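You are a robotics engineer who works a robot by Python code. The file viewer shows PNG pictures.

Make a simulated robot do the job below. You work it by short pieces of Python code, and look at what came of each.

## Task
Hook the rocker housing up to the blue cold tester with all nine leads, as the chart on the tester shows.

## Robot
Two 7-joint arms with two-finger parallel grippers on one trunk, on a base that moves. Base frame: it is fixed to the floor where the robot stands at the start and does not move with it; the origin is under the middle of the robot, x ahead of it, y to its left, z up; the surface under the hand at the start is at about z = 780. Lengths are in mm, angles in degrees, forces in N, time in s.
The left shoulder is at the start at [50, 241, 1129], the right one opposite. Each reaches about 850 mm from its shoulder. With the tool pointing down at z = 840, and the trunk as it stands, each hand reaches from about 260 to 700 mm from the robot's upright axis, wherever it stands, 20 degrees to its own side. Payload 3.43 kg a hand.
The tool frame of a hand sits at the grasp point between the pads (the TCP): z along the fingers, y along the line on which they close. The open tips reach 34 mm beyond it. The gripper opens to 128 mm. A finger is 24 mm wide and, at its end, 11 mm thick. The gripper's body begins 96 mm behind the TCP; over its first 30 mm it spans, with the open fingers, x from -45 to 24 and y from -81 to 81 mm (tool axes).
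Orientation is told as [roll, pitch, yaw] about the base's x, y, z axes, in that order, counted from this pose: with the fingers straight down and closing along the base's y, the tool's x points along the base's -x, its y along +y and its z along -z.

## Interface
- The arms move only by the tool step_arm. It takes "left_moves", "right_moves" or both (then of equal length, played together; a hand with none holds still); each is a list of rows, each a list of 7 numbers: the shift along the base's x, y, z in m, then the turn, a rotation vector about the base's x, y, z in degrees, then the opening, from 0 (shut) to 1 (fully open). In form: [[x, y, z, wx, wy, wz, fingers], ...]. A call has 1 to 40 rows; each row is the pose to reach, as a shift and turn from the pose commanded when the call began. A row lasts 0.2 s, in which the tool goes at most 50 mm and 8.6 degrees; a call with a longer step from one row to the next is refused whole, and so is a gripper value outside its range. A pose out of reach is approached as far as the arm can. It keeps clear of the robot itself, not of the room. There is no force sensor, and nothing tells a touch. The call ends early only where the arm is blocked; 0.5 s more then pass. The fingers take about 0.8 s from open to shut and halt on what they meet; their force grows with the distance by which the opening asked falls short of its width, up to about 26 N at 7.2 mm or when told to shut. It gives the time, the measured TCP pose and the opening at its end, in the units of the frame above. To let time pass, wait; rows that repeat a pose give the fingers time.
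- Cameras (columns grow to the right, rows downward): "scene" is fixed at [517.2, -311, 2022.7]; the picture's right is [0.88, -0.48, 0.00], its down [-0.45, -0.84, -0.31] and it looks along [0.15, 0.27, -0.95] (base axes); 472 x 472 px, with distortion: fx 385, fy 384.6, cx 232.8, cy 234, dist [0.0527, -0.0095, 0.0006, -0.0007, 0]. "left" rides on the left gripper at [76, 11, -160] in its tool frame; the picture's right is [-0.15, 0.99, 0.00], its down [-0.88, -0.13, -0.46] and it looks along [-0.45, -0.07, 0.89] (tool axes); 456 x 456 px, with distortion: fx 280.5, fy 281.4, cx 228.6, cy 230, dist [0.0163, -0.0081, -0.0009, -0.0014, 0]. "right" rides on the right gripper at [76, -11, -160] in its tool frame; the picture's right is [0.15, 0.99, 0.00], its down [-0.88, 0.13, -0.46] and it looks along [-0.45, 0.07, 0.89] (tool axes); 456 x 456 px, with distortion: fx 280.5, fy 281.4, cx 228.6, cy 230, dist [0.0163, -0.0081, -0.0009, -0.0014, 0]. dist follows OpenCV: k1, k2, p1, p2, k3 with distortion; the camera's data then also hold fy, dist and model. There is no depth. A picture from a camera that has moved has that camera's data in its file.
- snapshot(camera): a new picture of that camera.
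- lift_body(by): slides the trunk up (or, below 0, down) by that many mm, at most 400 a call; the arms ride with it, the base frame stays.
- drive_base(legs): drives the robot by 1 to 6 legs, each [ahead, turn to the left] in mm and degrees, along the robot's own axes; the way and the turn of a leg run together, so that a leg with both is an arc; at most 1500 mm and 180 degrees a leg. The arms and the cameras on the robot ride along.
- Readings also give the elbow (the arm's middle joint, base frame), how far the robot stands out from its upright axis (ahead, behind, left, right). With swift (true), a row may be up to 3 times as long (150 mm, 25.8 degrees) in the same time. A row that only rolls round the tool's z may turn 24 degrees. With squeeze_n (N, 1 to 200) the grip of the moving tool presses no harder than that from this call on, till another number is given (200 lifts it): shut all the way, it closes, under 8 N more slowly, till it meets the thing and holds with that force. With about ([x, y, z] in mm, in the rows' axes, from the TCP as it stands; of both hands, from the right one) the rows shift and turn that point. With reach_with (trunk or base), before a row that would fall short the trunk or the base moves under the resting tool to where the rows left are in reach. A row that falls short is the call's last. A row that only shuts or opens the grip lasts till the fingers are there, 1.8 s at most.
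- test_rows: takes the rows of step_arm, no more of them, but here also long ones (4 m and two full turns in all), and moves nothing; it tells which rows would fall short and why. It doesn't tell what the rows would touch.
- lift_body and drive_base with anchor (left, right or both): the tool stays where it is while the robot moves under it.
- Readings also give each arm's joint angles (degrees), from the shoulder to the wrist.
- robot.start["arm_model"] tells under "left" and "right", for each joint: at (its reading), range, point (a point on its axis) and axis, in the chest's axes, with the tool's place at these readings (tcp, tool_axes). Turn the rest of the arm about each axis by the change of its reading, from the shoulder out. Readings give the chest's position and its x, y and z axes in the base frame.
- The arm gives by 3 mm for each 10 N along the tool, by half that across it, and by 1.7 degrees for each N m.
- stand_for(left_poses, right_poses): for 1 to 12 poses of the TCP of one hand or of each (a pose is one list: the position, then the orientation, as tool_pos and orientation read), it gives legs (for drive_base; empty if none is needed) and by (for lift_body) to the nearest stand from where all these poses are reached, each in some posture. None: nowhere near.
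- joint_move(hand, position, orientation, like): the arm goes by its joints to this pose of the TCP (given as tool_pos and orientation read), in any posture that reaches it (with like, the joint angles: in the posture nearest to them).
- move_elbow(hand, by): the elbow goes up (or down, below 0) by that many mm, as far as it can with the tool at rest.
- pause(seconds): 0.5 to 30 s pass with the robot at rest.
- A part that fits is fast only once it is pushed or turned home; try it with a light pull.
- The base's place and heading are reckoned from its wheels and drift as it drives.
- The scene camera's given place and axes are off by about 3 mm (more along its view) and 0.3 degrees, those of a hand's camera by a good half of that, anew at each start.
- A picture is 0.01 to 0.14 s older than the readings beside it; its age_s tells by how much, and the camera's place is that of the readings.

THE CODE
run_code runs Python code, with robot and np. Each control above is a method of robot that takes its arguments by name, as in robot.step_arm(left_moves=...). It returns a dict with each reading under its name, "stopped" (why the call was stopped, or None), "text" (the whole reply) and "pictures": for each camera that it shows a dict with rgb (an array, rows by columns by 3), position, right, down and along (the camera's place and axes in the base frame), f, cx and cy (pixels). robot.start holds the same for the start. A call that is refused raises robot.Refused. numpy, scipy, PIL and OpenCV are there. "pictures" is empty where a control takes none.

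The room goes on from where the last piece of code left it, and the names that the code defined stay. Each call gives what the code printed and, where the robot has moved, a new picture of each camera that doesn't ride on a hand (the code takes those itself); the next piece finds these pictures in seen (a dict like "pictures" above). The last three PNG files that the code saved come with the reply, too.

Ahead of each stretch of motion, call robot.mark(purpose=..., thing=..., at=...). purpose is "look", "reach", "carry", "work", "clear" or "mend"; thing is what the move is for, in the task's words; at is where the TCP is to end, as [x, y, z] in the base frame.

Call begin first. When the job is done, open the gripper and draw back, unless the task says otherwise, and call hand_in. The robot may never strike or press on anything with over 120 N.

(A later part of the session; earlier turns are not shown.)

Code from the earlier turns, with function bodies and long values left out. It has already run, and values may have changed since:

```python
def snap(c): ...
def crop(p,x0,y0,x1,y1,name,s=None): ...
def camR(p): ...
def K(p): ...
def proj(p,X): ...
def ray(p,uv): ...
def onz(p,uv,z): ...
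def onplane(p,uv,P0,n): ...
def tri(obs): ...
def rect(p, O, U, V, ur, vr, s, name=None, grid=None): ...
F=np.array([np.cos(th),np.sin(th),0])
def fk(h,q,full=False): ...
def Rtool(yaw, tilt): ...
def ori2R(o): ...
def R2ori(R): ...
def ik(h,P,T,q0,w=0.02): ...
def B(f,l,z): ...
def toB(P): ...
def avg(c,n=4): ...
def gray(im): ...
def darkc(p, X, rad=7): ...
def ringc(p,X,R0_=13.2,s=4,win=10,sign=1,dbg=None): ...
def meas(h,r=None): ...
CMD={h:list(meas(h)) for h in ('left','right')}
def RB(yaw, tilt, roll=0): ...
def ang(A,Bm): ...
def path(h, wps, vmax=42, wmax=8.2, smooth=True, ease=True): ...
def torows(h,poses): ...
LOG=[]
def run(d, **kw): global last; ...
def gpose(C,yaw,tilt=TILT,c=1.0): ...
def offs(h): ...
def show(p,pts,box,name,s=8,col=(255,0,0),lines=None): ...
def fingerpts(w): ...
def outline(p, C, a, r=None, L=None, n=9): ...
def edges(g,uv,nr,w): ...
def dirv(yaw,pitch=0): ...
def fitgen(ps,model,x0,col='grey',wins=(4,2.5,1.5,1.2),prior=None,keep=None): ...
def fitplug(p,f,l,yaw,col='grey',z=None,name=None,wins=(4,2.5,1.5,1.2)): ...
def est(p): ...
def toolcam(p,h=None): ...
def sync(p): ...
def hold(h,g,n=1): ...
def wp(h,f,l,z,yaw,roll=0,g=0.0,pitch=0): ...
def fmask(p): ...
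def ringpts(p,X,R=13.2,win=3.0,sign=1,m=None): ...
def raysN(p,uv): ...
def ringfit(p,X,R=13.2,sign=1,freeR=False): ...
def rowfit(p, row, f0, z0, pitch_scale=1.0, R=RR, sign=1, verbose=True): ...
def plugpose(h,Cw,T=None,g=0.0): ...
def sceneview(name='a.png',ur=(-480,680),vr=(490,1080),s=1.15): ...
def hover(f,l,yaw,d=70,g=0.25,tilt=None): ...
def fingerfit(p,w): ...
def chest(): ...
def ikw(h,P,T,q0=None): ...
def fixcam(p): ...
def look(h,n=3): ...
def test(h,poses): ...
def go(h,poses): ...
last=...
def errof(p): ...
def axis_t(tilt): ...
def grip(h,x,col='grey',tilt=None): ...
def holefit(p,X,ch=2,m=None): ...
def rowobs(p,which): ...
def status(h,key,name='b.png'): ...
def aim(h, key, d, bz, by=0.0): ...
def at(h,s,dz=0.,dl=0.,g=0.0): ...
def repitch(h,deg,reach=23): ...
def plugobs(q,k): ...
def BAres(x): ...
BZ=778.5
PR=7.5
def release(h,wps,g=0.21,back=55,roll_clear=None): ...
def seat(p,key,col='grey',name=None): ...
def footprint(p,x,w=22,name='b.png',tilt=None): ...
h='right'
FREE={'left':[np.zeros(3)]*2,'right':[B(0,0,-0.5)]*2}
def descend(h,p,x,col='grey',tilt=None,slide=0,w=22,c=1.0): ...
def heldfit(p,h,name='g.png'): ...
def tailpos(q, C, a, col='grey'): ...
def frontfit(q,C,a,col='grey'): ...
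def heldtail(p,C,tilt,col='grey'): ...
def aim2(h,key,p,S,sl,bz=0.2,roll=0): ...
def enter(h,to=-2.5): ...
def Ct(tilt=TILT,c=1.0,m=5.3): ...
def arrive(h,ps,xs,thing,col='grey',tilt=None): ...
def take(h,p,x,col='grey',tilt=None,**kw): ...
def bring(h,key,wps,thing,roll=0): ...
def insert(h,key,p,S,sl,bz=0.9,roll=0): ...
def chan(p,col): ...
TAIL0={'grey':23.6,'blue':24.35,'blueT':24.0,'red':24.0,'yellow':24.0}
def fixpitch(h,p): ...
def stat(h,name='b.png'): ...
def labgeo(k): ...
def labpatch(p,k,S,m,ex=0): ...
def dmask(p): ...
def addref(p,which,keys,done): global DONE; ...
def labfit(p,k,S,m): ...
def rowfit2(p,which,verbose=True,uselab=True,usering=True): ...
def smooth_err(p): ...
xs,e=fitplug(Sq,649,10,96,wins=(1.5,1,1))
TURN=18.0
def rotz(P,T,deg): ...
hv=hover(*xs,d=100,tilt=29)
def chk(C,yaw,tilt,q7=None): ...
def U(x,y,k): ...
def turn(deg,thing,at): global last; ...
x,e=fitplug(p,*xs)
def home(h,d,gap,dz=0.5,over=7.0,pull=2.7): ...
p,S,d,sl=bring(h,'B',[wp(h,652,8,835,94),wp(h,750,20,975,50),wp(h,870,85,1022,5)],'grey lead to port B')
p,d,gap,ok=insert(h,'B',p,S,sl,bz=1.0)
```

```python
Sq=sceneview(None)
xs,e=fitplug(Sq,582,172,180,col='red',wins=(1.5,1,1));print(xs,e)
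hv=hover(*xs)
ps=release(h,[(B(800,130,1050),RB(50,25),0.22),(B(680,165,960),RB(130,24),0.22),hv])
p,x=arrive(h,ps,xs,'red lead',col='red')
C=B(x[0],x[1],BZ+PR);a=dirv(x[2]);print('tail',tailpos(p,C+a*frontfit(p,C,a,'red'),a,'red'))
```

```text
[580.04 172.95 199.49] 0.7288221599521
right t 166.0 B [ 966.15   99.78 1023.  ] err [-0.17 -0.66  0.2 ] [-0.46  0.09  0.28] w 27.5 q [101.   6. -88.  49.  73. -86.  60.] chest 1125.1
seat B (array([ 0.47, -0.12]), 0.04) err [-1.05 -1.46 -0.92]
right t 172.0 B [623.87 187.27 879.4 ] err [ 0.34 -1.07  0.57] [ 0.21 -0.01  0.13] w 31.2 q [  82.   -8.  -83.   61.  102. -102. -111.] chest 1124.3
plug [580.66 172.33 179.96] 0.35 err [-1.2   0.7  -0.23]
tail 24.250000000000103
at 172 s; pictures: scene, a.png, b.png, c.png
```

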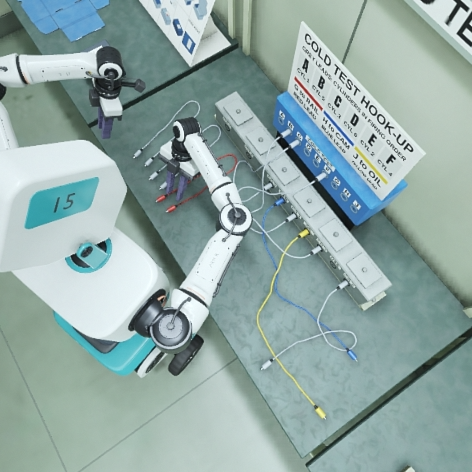

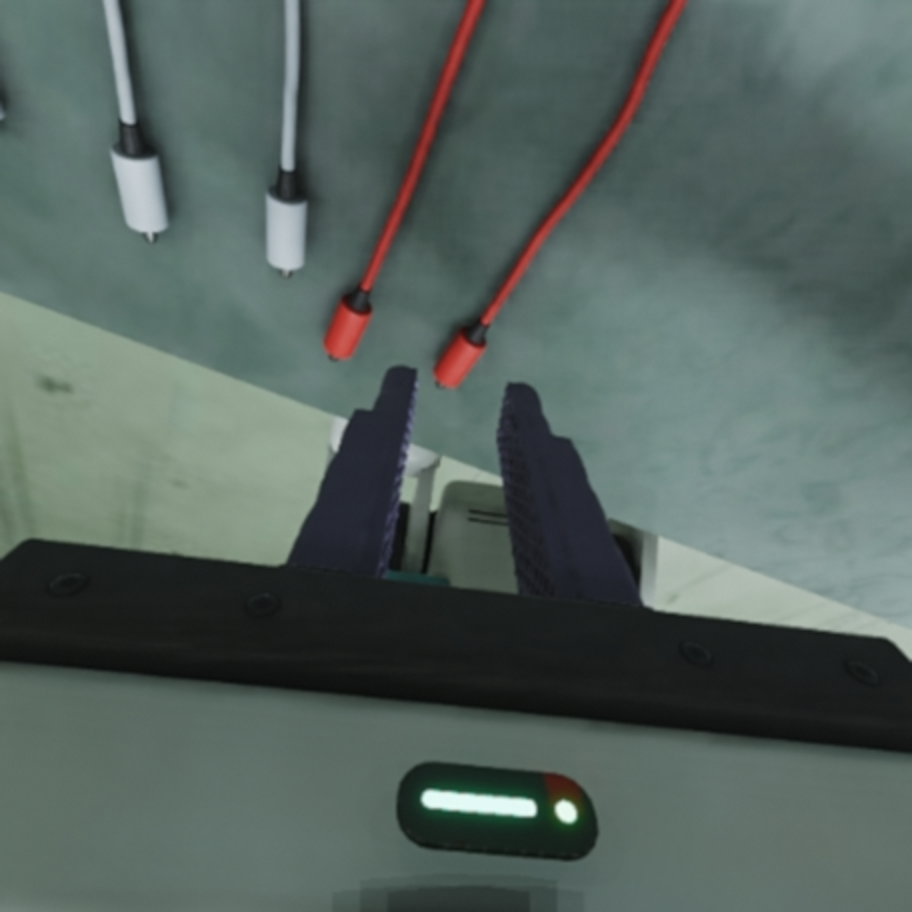

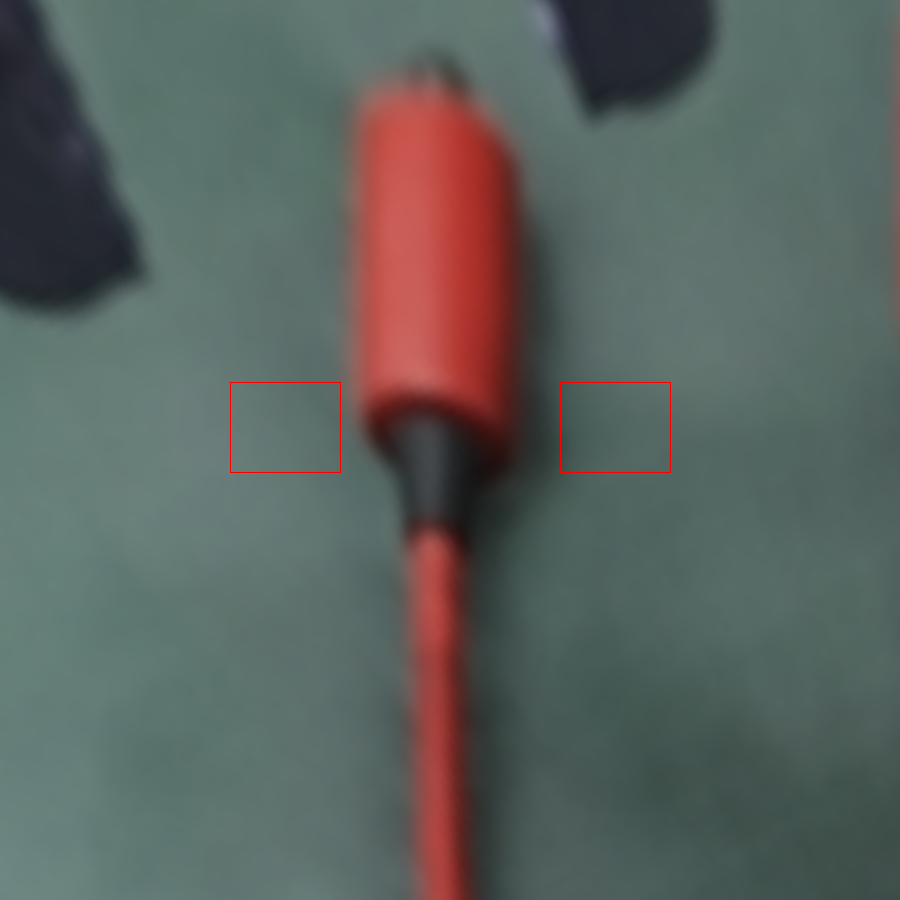

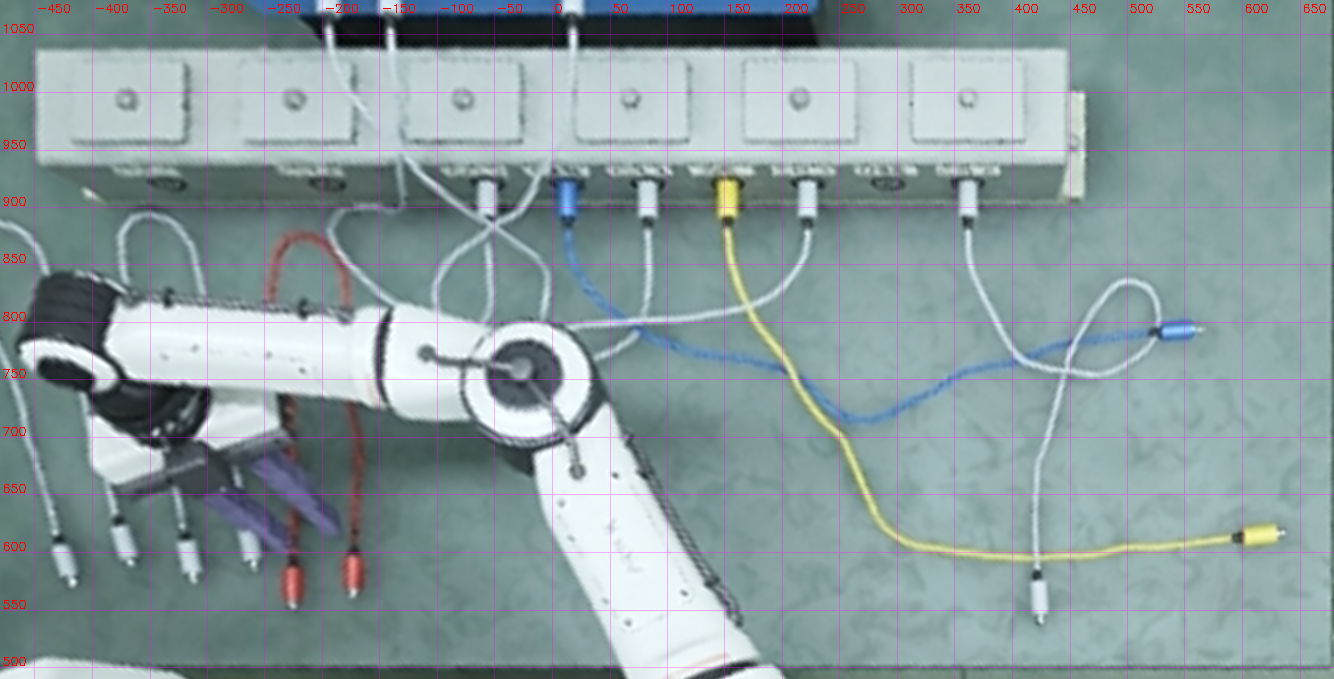

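```python
TAIL0['red']=24.2
x2=take(h,p,x,col='red')
p,S,d,sl=bring(h,'RAIL',[wp(h,582,160,830,176),wp(h,600,-50,875,120),wp(h,680,-250,900,55),wp(h,780,-295,885,8)],'red lead to RAIL')
```

```text
right t 173.5 B [597.08 173.49 815.8 ] err [-1.06  2.12  0.31] [ 0.48 -0.26  0.05] w 21.9 q [ 74.   3. -86.  77.  98. -88. -88.] chest 1126.9
plug [581.61 174.21 179.27] 0.16 in tool [-1.36 -0.66 33.65] want [-2.58  0.   33.62] corner over bench 1.57
right t 174.1 B [597.97 170.09 815.4 ] err [-0.17 -1.28 -0.09] [ 0.28 -0.08  0.03] w 13.6 q [ 74.   3. -86.  77.  98. -88. -88.] chest 1126.9
held {'C': array([-1.59,  0.  , 33.76]), 'tilt': 24.880180593306466, 'col': 'red', 'dy': np.float64(0.36926053812272824)} before [-1.37 -0.66 33.65] fit [0.24 0.37] 0.21
held [-1.63  0.   33.64] tilt 25.38 tail 24.15 nose margin 4.48
right t 179.6 B [ 850.82 -294.65  875.9 ] err [ 0.22  0.65 -1.99] [-0.55  0.03 -0.16] w 13.6 q [ 66.  85. -72. 117.  65. -70.  54.] chest 1129.0
held [-1.54  0.   33.34] tilt 26.31 tail 24.15 nose margin 4.33
rowfit [0.05 0.79 0.05 0.   0.02] [('OILL', 0.01), ('6L', 0.01)]
socket [ 899.25 -294.51  847.05] FACE-socket [-19.18  -1.22  -0.98] slip [0.01 0.53] err [-0.12 -0.03 -2.05] [-0.6   0.1  -0.18]
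at 180 s; pictures: scene, c.png, a.png, b.png
```

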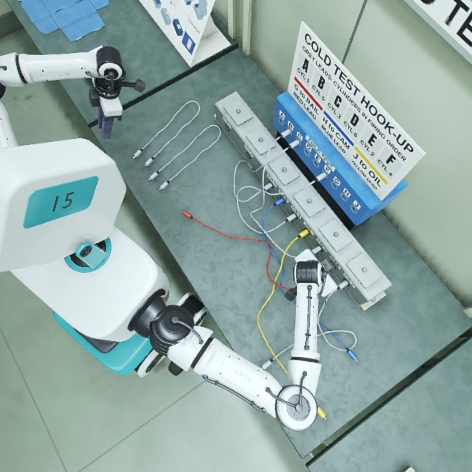

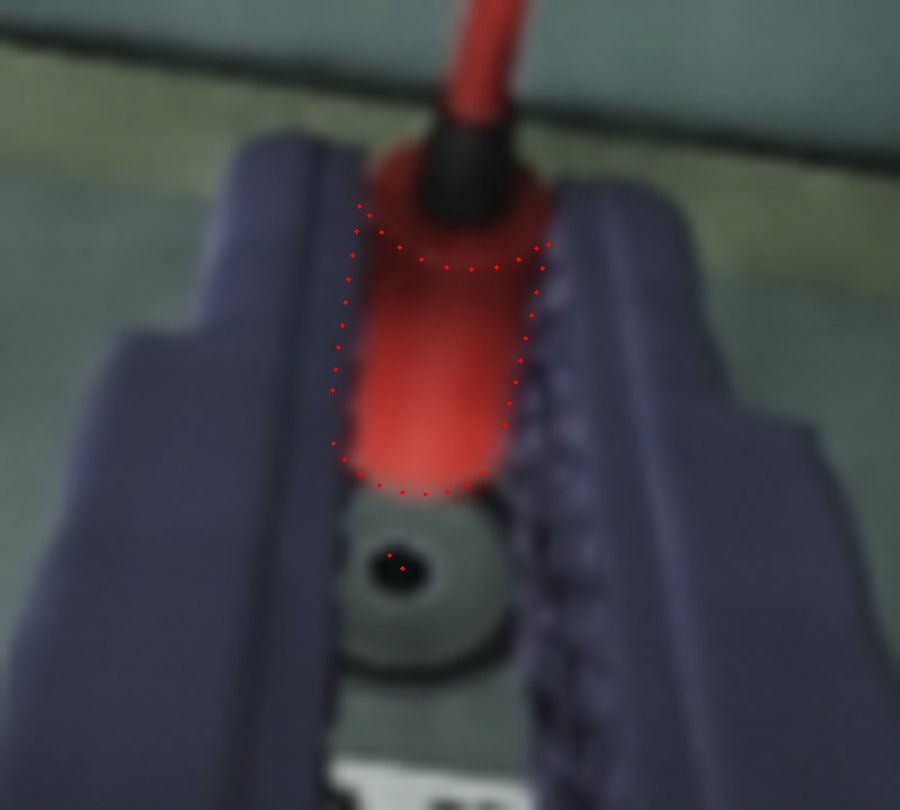

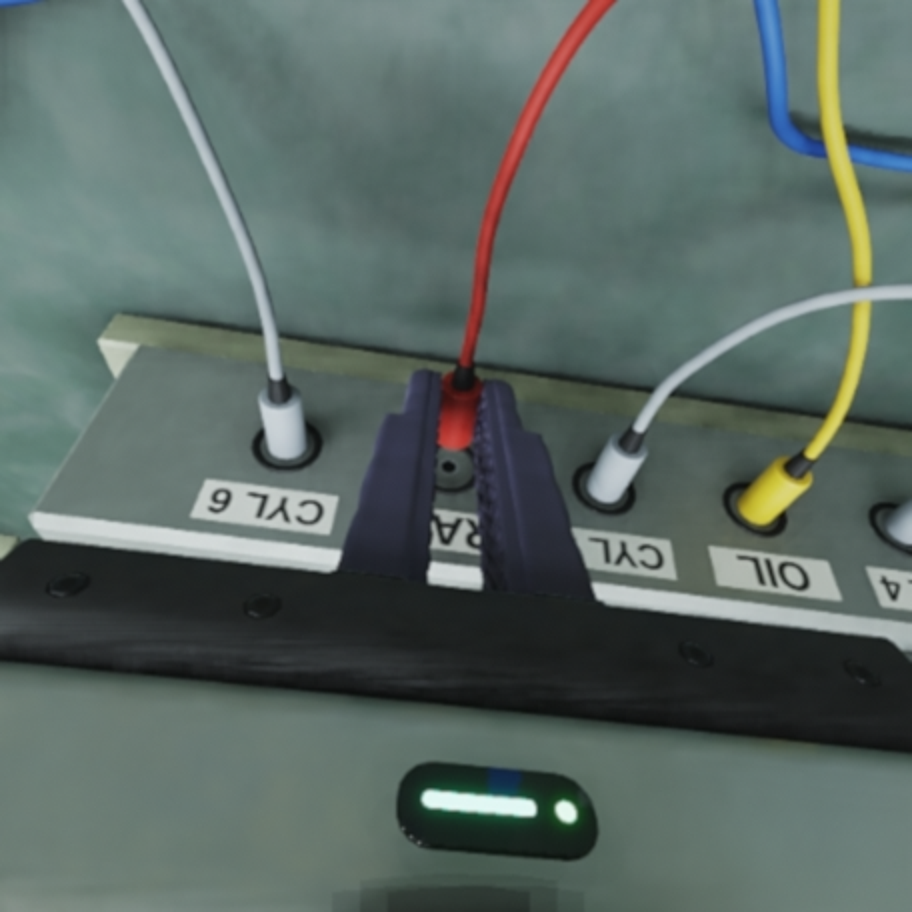

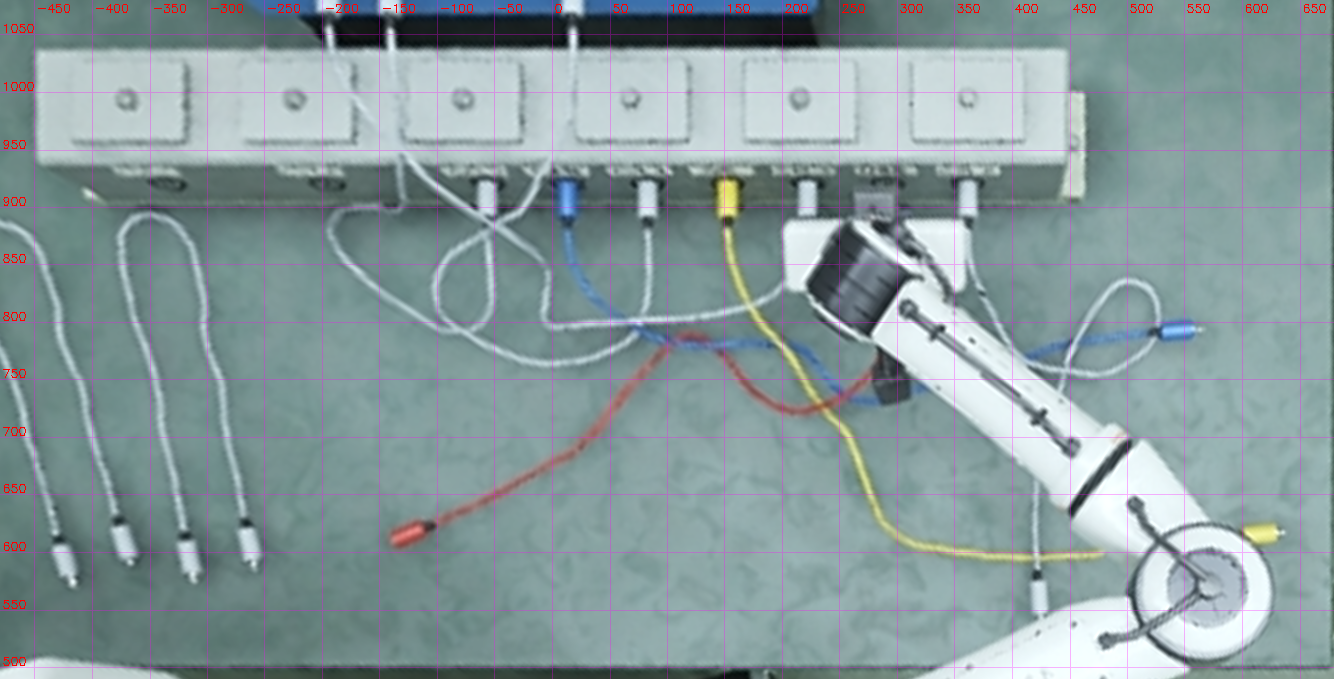

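```python
p,d,gap,ok=insert(h,'RAIL',p,S,sl-np.array([0,-0.15]),bz=1.0)
```

```text
aim d [-19.18  -0.54  -1.32]
right t 180.7 B [ 862.78 -293.45  877.1 ] err [-4.02  1.31 -2.62] [-0.32  0.49 -0.13] w 13.6 q [ 66.  84. -72. 114.  65. -70.  53.] chest 1128.3
rowfit [ 0.68  1.24 -0.17  0.01 -0.  ] [('OILL', 0.01), ('6L', 0.03)]
socket [ 899.89 -294.06  846.82] FACE-socket [-6.74 -0.79  1.01] slip [0.04 0.52] err [-3.56  0.09 -2.42] [-0.31  0.47 -0.09]
   gap by picture -5.95 pitch change 0.14
right t 182.3 B [ 869.17 -294.95  877.4 ] err [ 3.67 -0.19 -2.  ] [-0.18 -0.   -0.09] w 13.6 q [ 66.  84. -71. 114.  64. -69.  53.] chest 1127.5
rowfit [-0.09  0.93  0.31 -0.04 -0.01] [('OILL', 0.02), ('6L', 0.02)]
socket [ 899.1  -294.37  847.31] FACE-socket [-1.   -0.68  1.1 ] slip [-0.09  0.52] err [ 2.38 -0.09 -1.86] [-0.26 -0.17 -0.12]
   gap by picture -0.22 pitch change -0.14
at 182 s; pictures: scene, b.png
```

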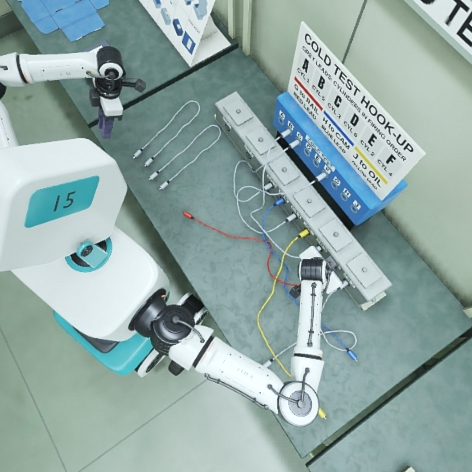

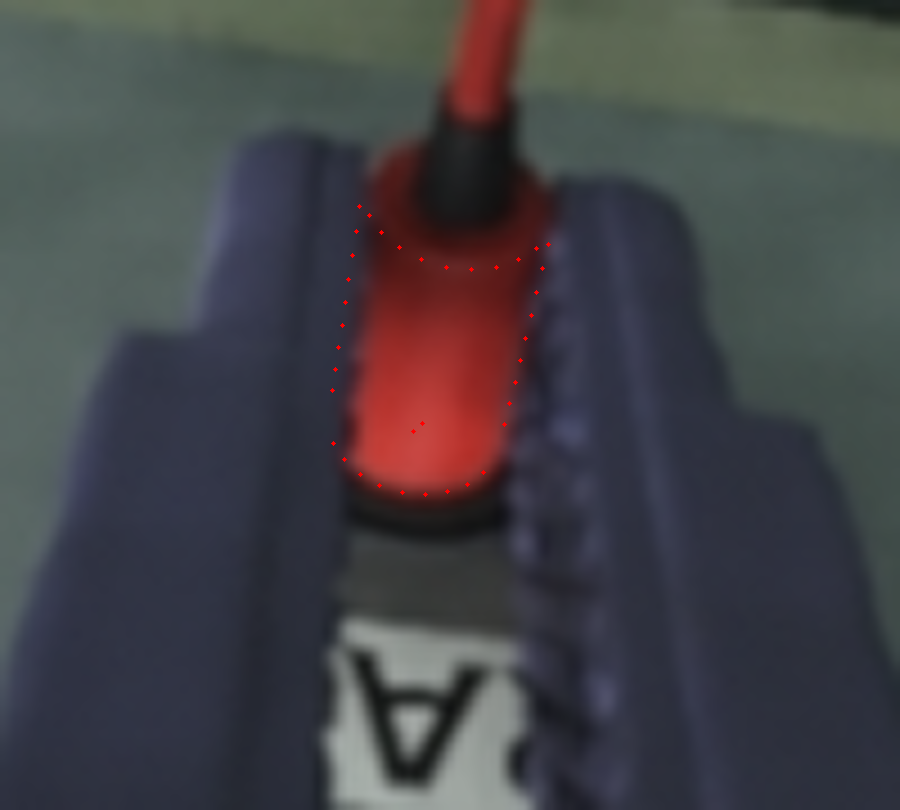

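```python
Sq=sceneview(None)
xs=np.array([615.,124,114])
hv=hover(*xs,tilt=28)
ps=release(h,[(B(740,-150,970),RB(40,26),0.22),hv])
p,x=arrive(h,ps,xs,'red lead for port G',col='red',tilt=28)
```

```text
right t 183.1 B [ 864.45 -295.01  880.3 ] err [-1.06 -0.25  0.9 ] [-0.18 -0.   -0.19] w 26.7 q [ 66.  84. -71. 115.  64. -69.  53.] chest 1128.6
seat RAIL (array([ 0.18, -0.46]), 0.06) err [-2.03 -0.75  0.4 ]
right t 186.9 B [634.28  76.54 876.9 ] err [-1.35 -1.13 -0.06] [-0.22 -0.63 -0.03] w 31.8 q [ 70.  38. -76. 119.  85. -72. -19.] chest 1128.3
plug [618.27 122.16 114.5 ] 0.29 err [-0.22  0.23 -0.9 ]
at 187 s; pictures: scene, a.png, b.png, c.png
```

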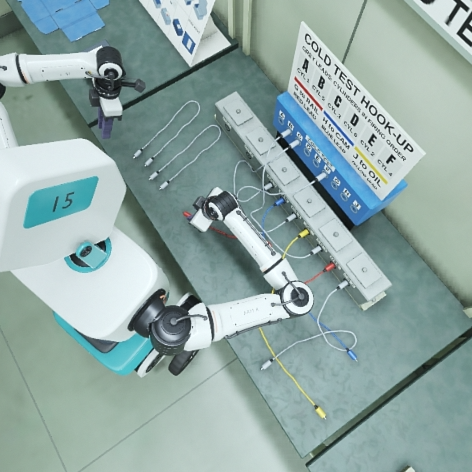

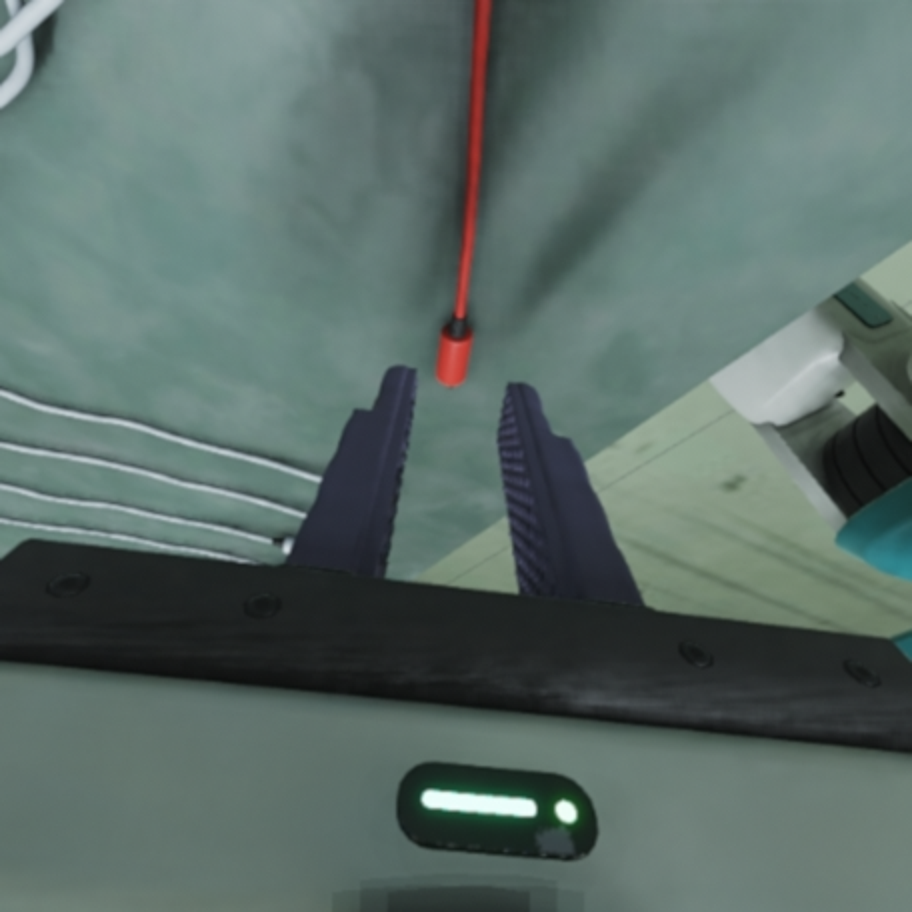

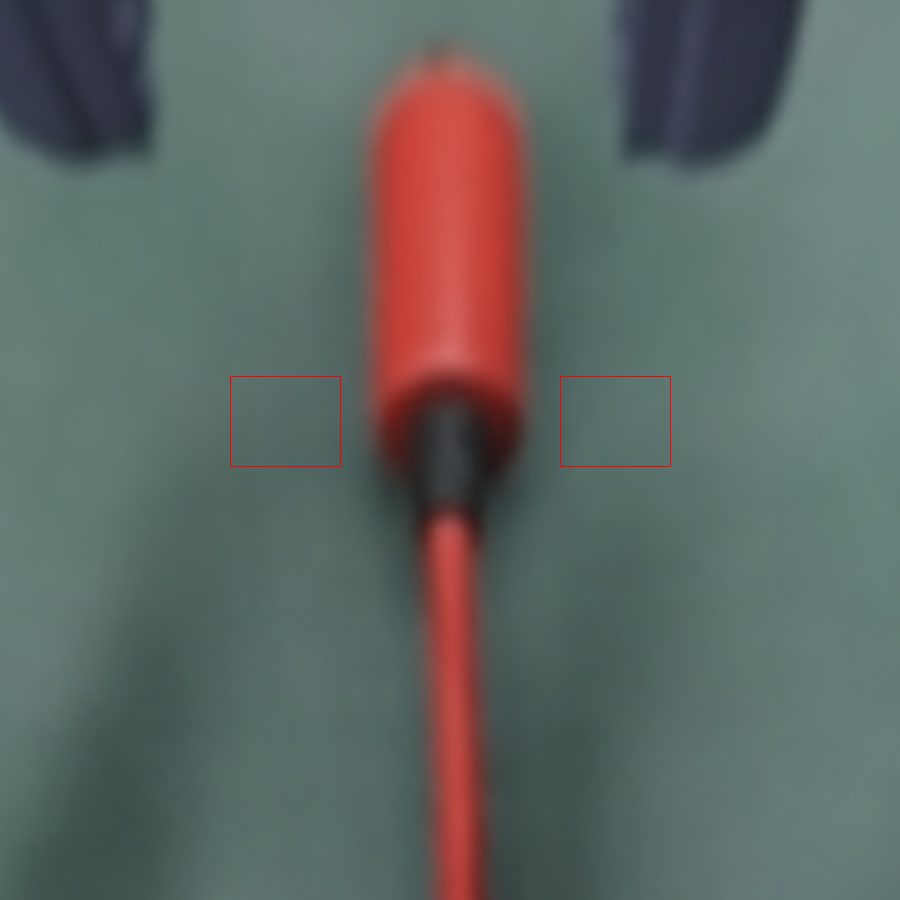

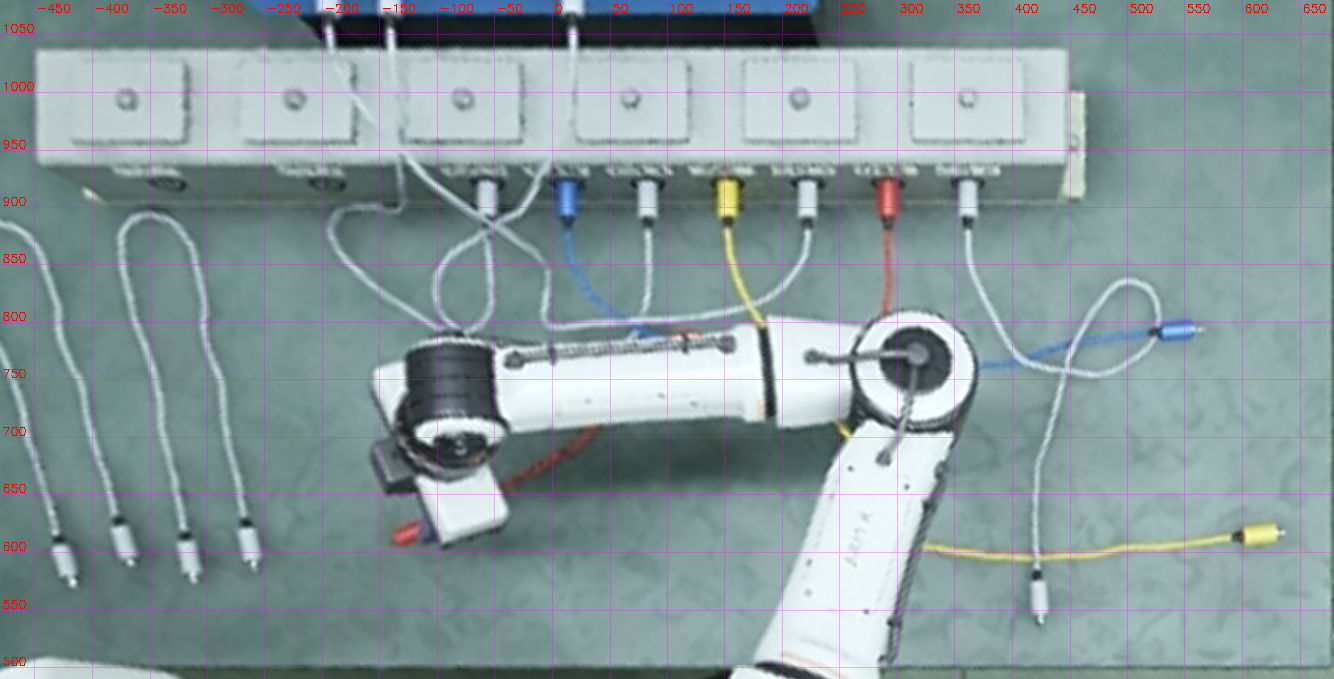

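```python
x2=take(h,p,x,col='red',tilt=28)
p,S,d,sl=bring(h,'G',[wp(h,622,118,835,111),wp(h,730,0,985,60),wp(h,870,-105,1025,5)],'red lead to port G')
```

```text
right t 188.1 B [624.62 105.55 816.3 ] err [-1.   -0.42  0.83] [-0.39 -0.53  0.11] w 22.0 q [ 66.  32. -82. 114.  77. -67. -19.] chest 1126.1
plug [616.52 122.57 114.5 ] 0.28 in tool [-2.29  0.61 35.02] want [-2.08  0.   34.12] corner over bench 1.78
right t 189.2 B [624.63 105.65 816.3 ] err [-0.99 -0.32  0.83] [-0.39 -0.53  0.11] w 13.3 q [ 66.  32. -82. 114.  77. -67. -19.] chest 1126.2
held {'C': array([-2.62,  0.  , 35.19]), 'tilt': 27.641268983887024, 'col': 'red', 'dy': np.float64(0.5780662292557998)} before [-2.29  0.61 35.02] fit [0.37 0.58] 0.18
held [-2.63  0.   35.08] tilt 28.07 tail 24.2 nose margin 6.24
right t 193.2 B [ 945.46 -119.95 1022.7 ] err [-1.01 -1.59 -1.41] [-0.12  0.36 -0.05] w 13.3 q [ 90.  47. -70.  91.  66. -95.  57.] chest 1127.2
held [-2.93  0.   35.48] tilt 27.21 tail 24.2 nose margin 6.61
rowfit [ 0.43 -1.17  0.    0.04  0.04] [('D', 0.0), ('E', 0.02), ('J', 0.02), ('CL', 0.03), ('DL', 0.04), ('EL', 0.06), ('JL', 0.03)]
socket [ 998.74 -119.53  993.21] FACE-socket [-20.42  -1.59  -0.78] slip [0.19 0.77] err [-1.27 -2.66 -1.8 ] [-0.12  0.28 -0.09]
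at 194 s; pictures: scene, c.png, a.png, b.png
```

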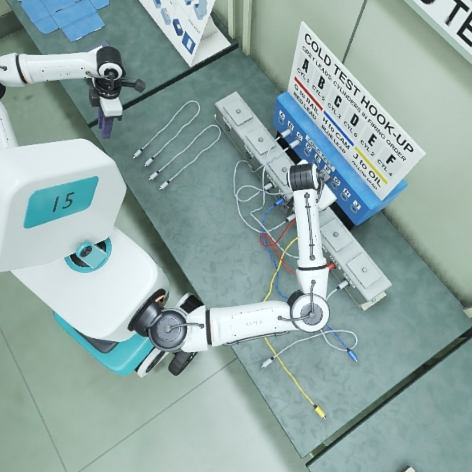

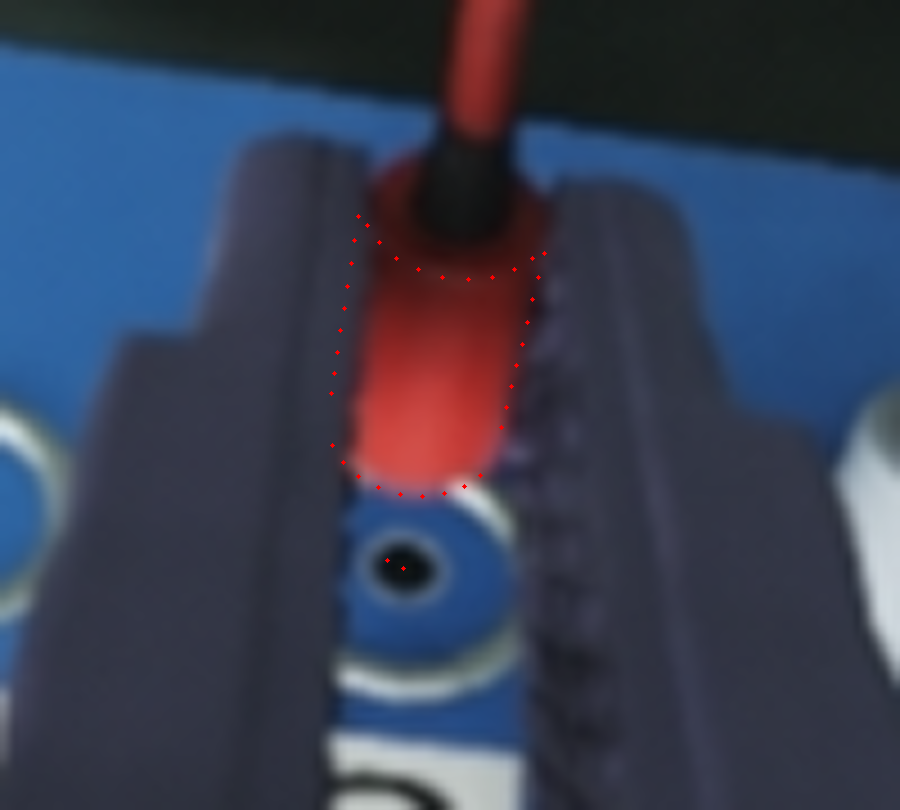

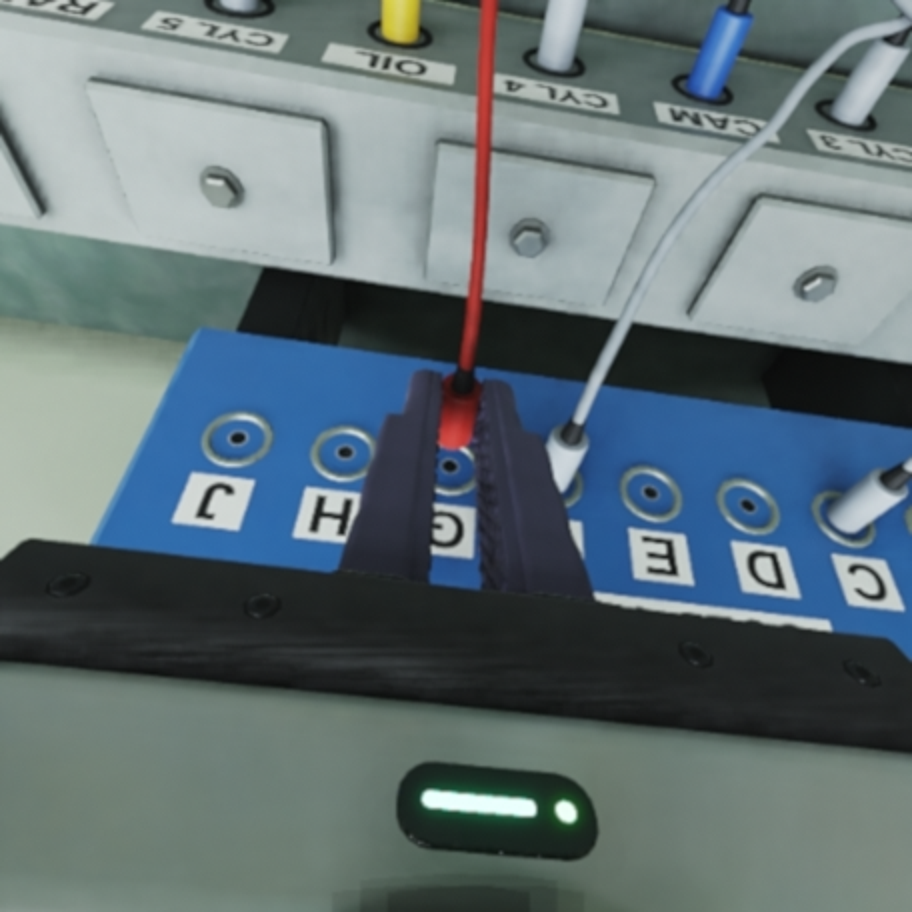

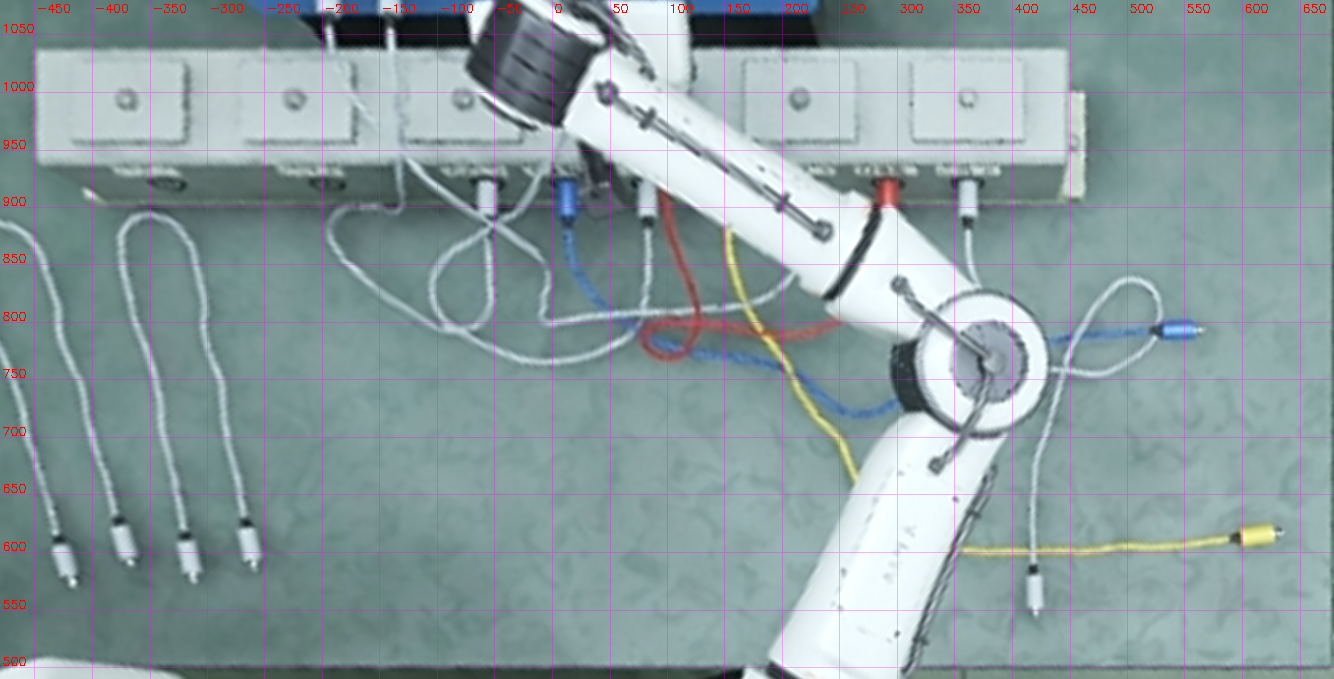

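```python
sl[1]=0.6
p,d,gap,ok=insert(h,'G',p,S,sl,bz=0.5)
```

```text
aim d [-20.41  -0.99  -0.79]
right t 195.7 B [ 963.02 -119.06 1023.7 ] err [-1.81 -1.7  -2.2 ] [-0.42  0.68 -0.18] w 13.4 q [ 90.  44. -70.  85.  66. -95.  54.] chest 1126.7
rowfit [ 0.44  0.39  0.55 -0.05  0.02] [('D', 0.05), ('E', 0.03), ('J', 0.01), ('CL', 0.08), ('DL', 0.04), ('EL', 0.06), ('JL', 0.01)]
socket [ 998.73 -117.97  993.75] FACE-socket [-4.77 -0.19  1.15] slip [-0.81  0.49] err [-3.34 -0.51 -0.4 ] [-0.51  0.64 -0.09]
   gap by picture -4.26 pitch change -2.58
right t 197.6 B [ 966.42 -118.17 1024.1 ] err [ 2.6  -0.81 -2.44] [-0.33 -0.32 -0.18] w 13.4 q [ 91.  44. -72.  85.  65. -94.  54.] chest 1130.7
rowfit [-0.12 -1.91  0.74 -0.06 -0.03] [('D', 0.01), ('E', 0.09), ('J', 0.05), ('DL', 0.03), ('EL', 0.17), ('JL', 0.12)]
socket [ 998.17 -120.27  993.94] FACE-socket [ 0.12 -0.13  0.91] slip [-0.89  0.53] err [ 1.56 -2.63 -1.59] [-0.45 -0.21 -0.28]
   gap by picture 0.28 pitch change -2.65
at 198 s; pictures: scene, b.png
```

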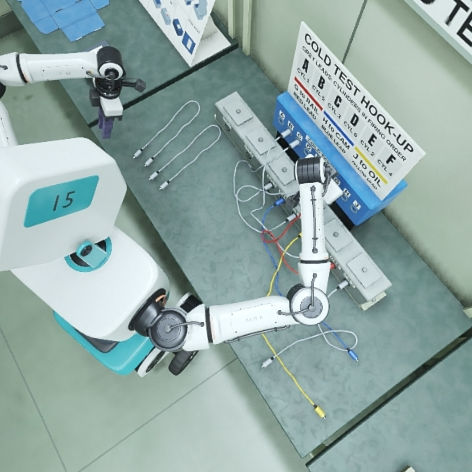

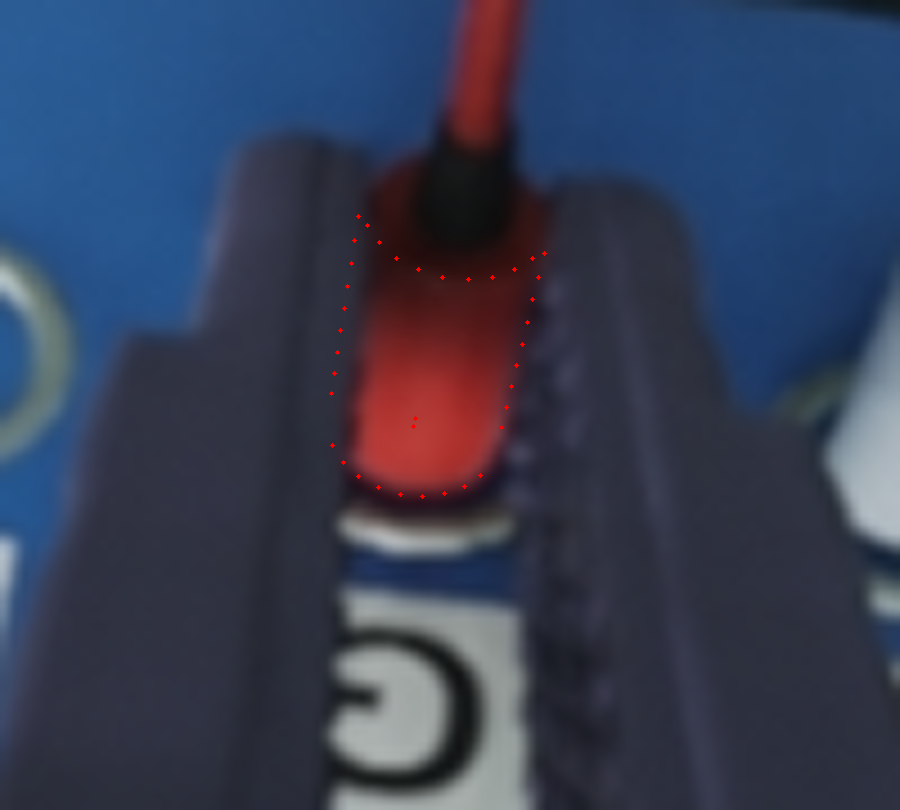

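```python
xs=np.array([793.,-545,-87])
hv=hover(*xs,tilt=27)
ps=release(h,[(B(830,-300,1040),RB(-40,27),0.22),hv])
p,x=arrive(h,ps,xs,'blue lead for port H',col='blue',tilt=27)
```

```text
right t 198.6 B [ 962.83 -117.84 1025.7 ] err [-0.98 -0.48 -0.84] [-0.1   0.1   0.15] w 27.5 q [ 91.  44. -72.  86.  66. -94.  54.] chest 1130.4
seat G (array([ 0.24, -0.02]), 0.06) err [-2.23  0.3  -1.7 ]
right t 201.9 B [ 790.91 -495.48  874.7 ] err [ 0.49  0.38 -2.91] [0.34 0.41 0.12] w 31.4 q [ 70.  90. -77. 101.  65. -94. 116.] chest 1130.4
plug [ 792.66 -542.82  -86.75] 0.39 err [-0.98  0.66 -1.94]
at 202 s; pictures: scene, a.png, b.png, c.png
```

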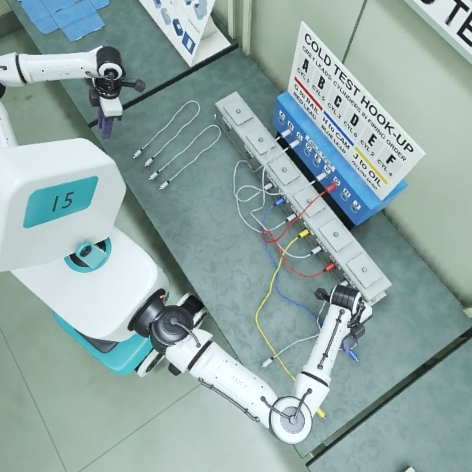

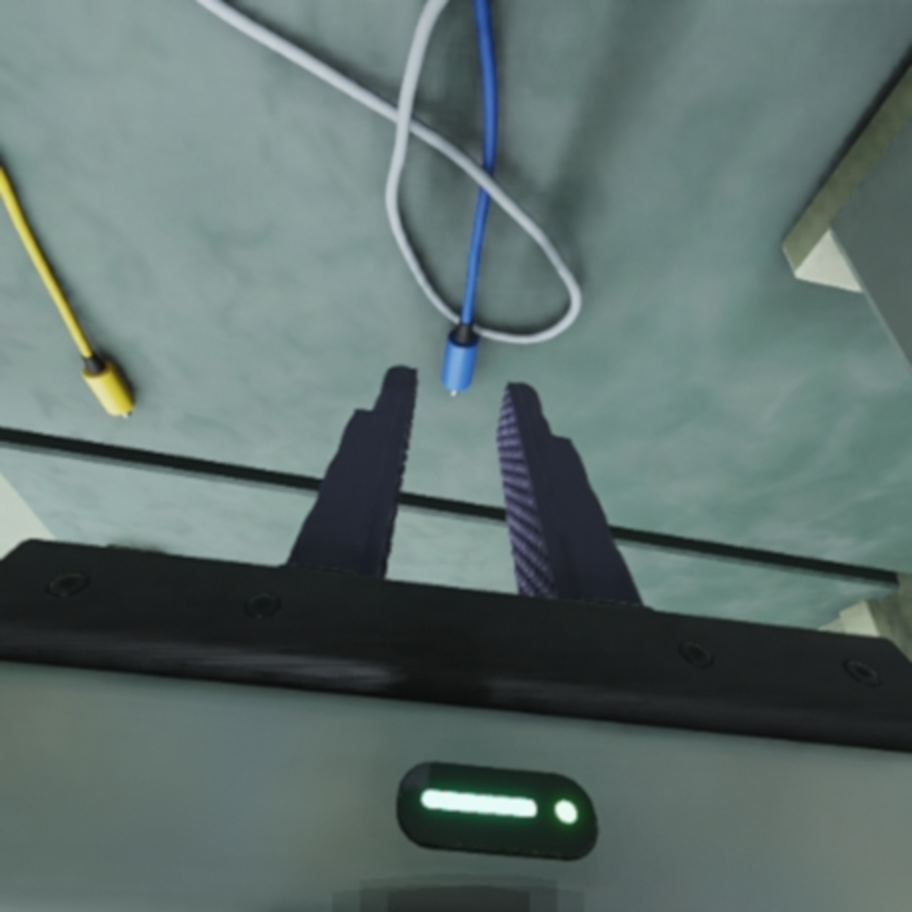

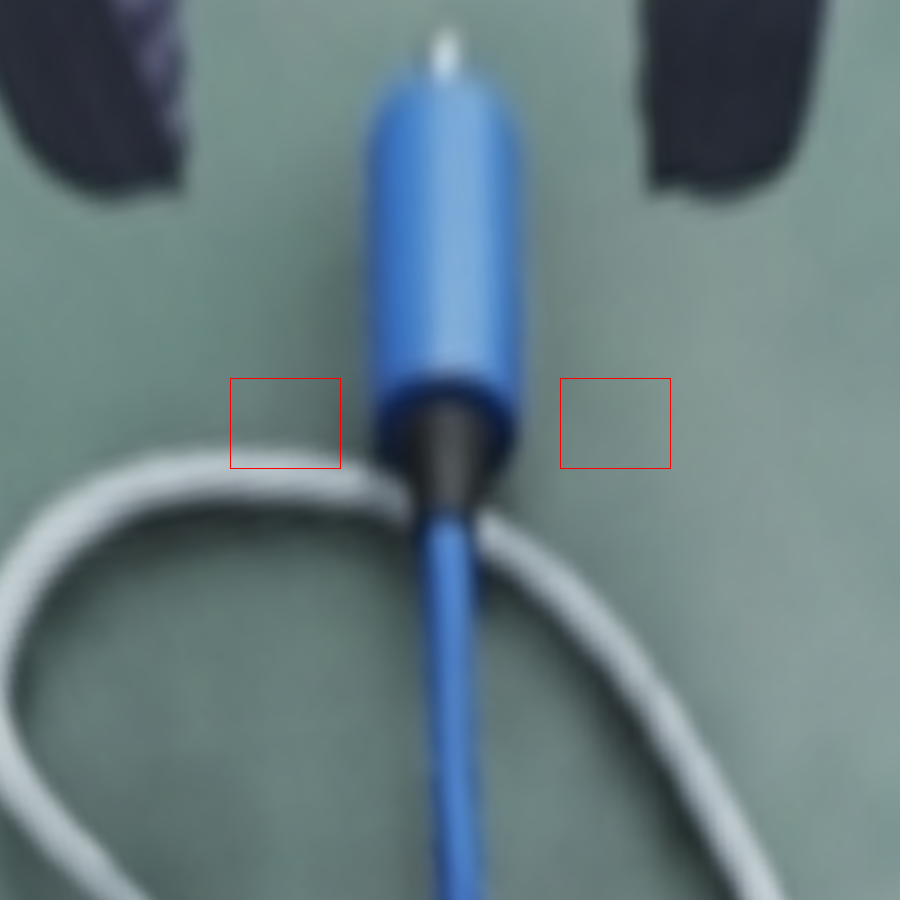

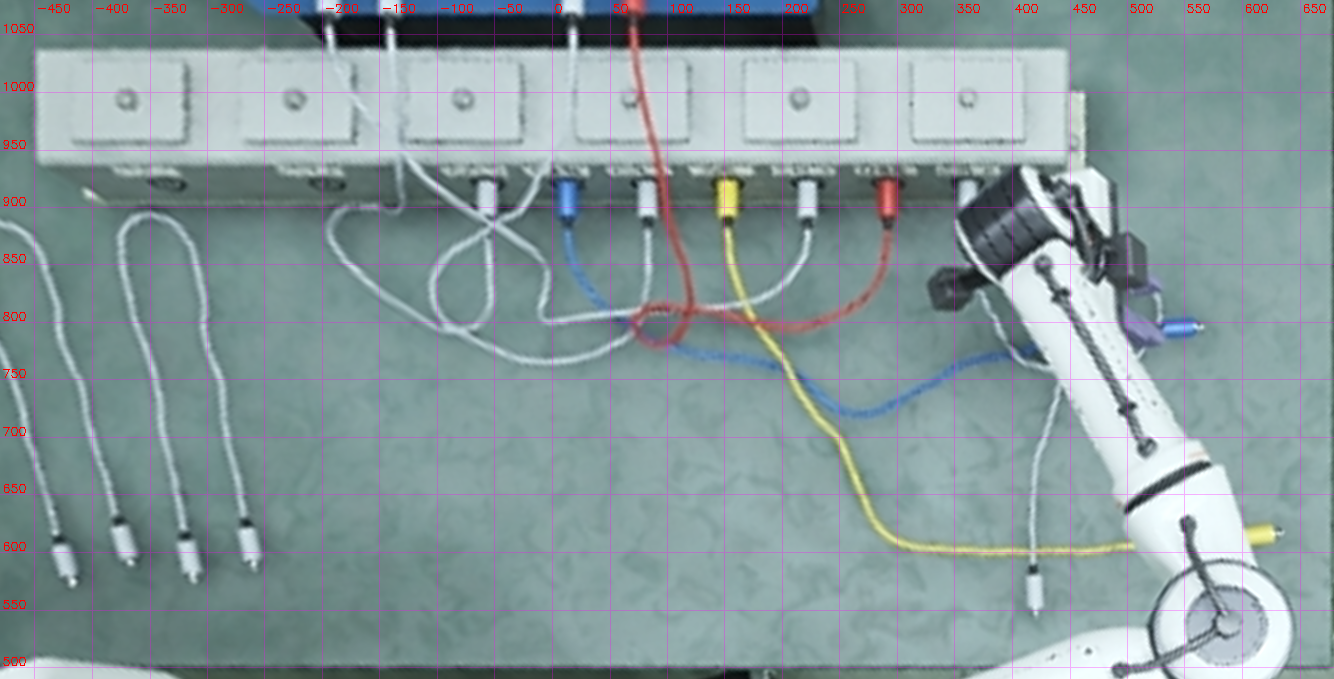

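```python
x2=take(h,p,x,col='blue',tilt=27,slide=8)
crop(LOG[-1],130,100,330,300,'c.png',5)
```

```text
right t 203.7 B [ 792.53 -525.65  816.2 ] err [-0.2   0.64 -0.32] [ 0.34  0.41 -0.14] w 22.6 q [ 63.  90. -82.  95.  63. -83. 116.] chest 1130.3
plug [ 792.47 -542.08  -87.2 ] 0.3 in tool [-1.39 -0.12 34.27] want [-2.25  0.   33.97] corner over bench 1.77
right t 204.4 B [ 792.54 -525.55  816.1 ] err [-0.19  0.74 -0.42] [ 0.34  0.41 -0.14] w 14.0 q [ 63.  90. -82.  95.  63. -83. 116.] chest 1130.3
held {'C': array([-1.27,  0.  , 34.21]), 'tilt': 26.48509812252561, 'col': 'blue', 'dy': np.float64(0.8038076337359965)} before [-1.41 -0.12 34.28] fit [-0.15  0.8 ] 0.19
held [-1.28  0.   33.58] tilt 28.78 tail 24.3 nose margin 4.4
at 204 s; pictures: scene, b.png, g.png, c.png
```

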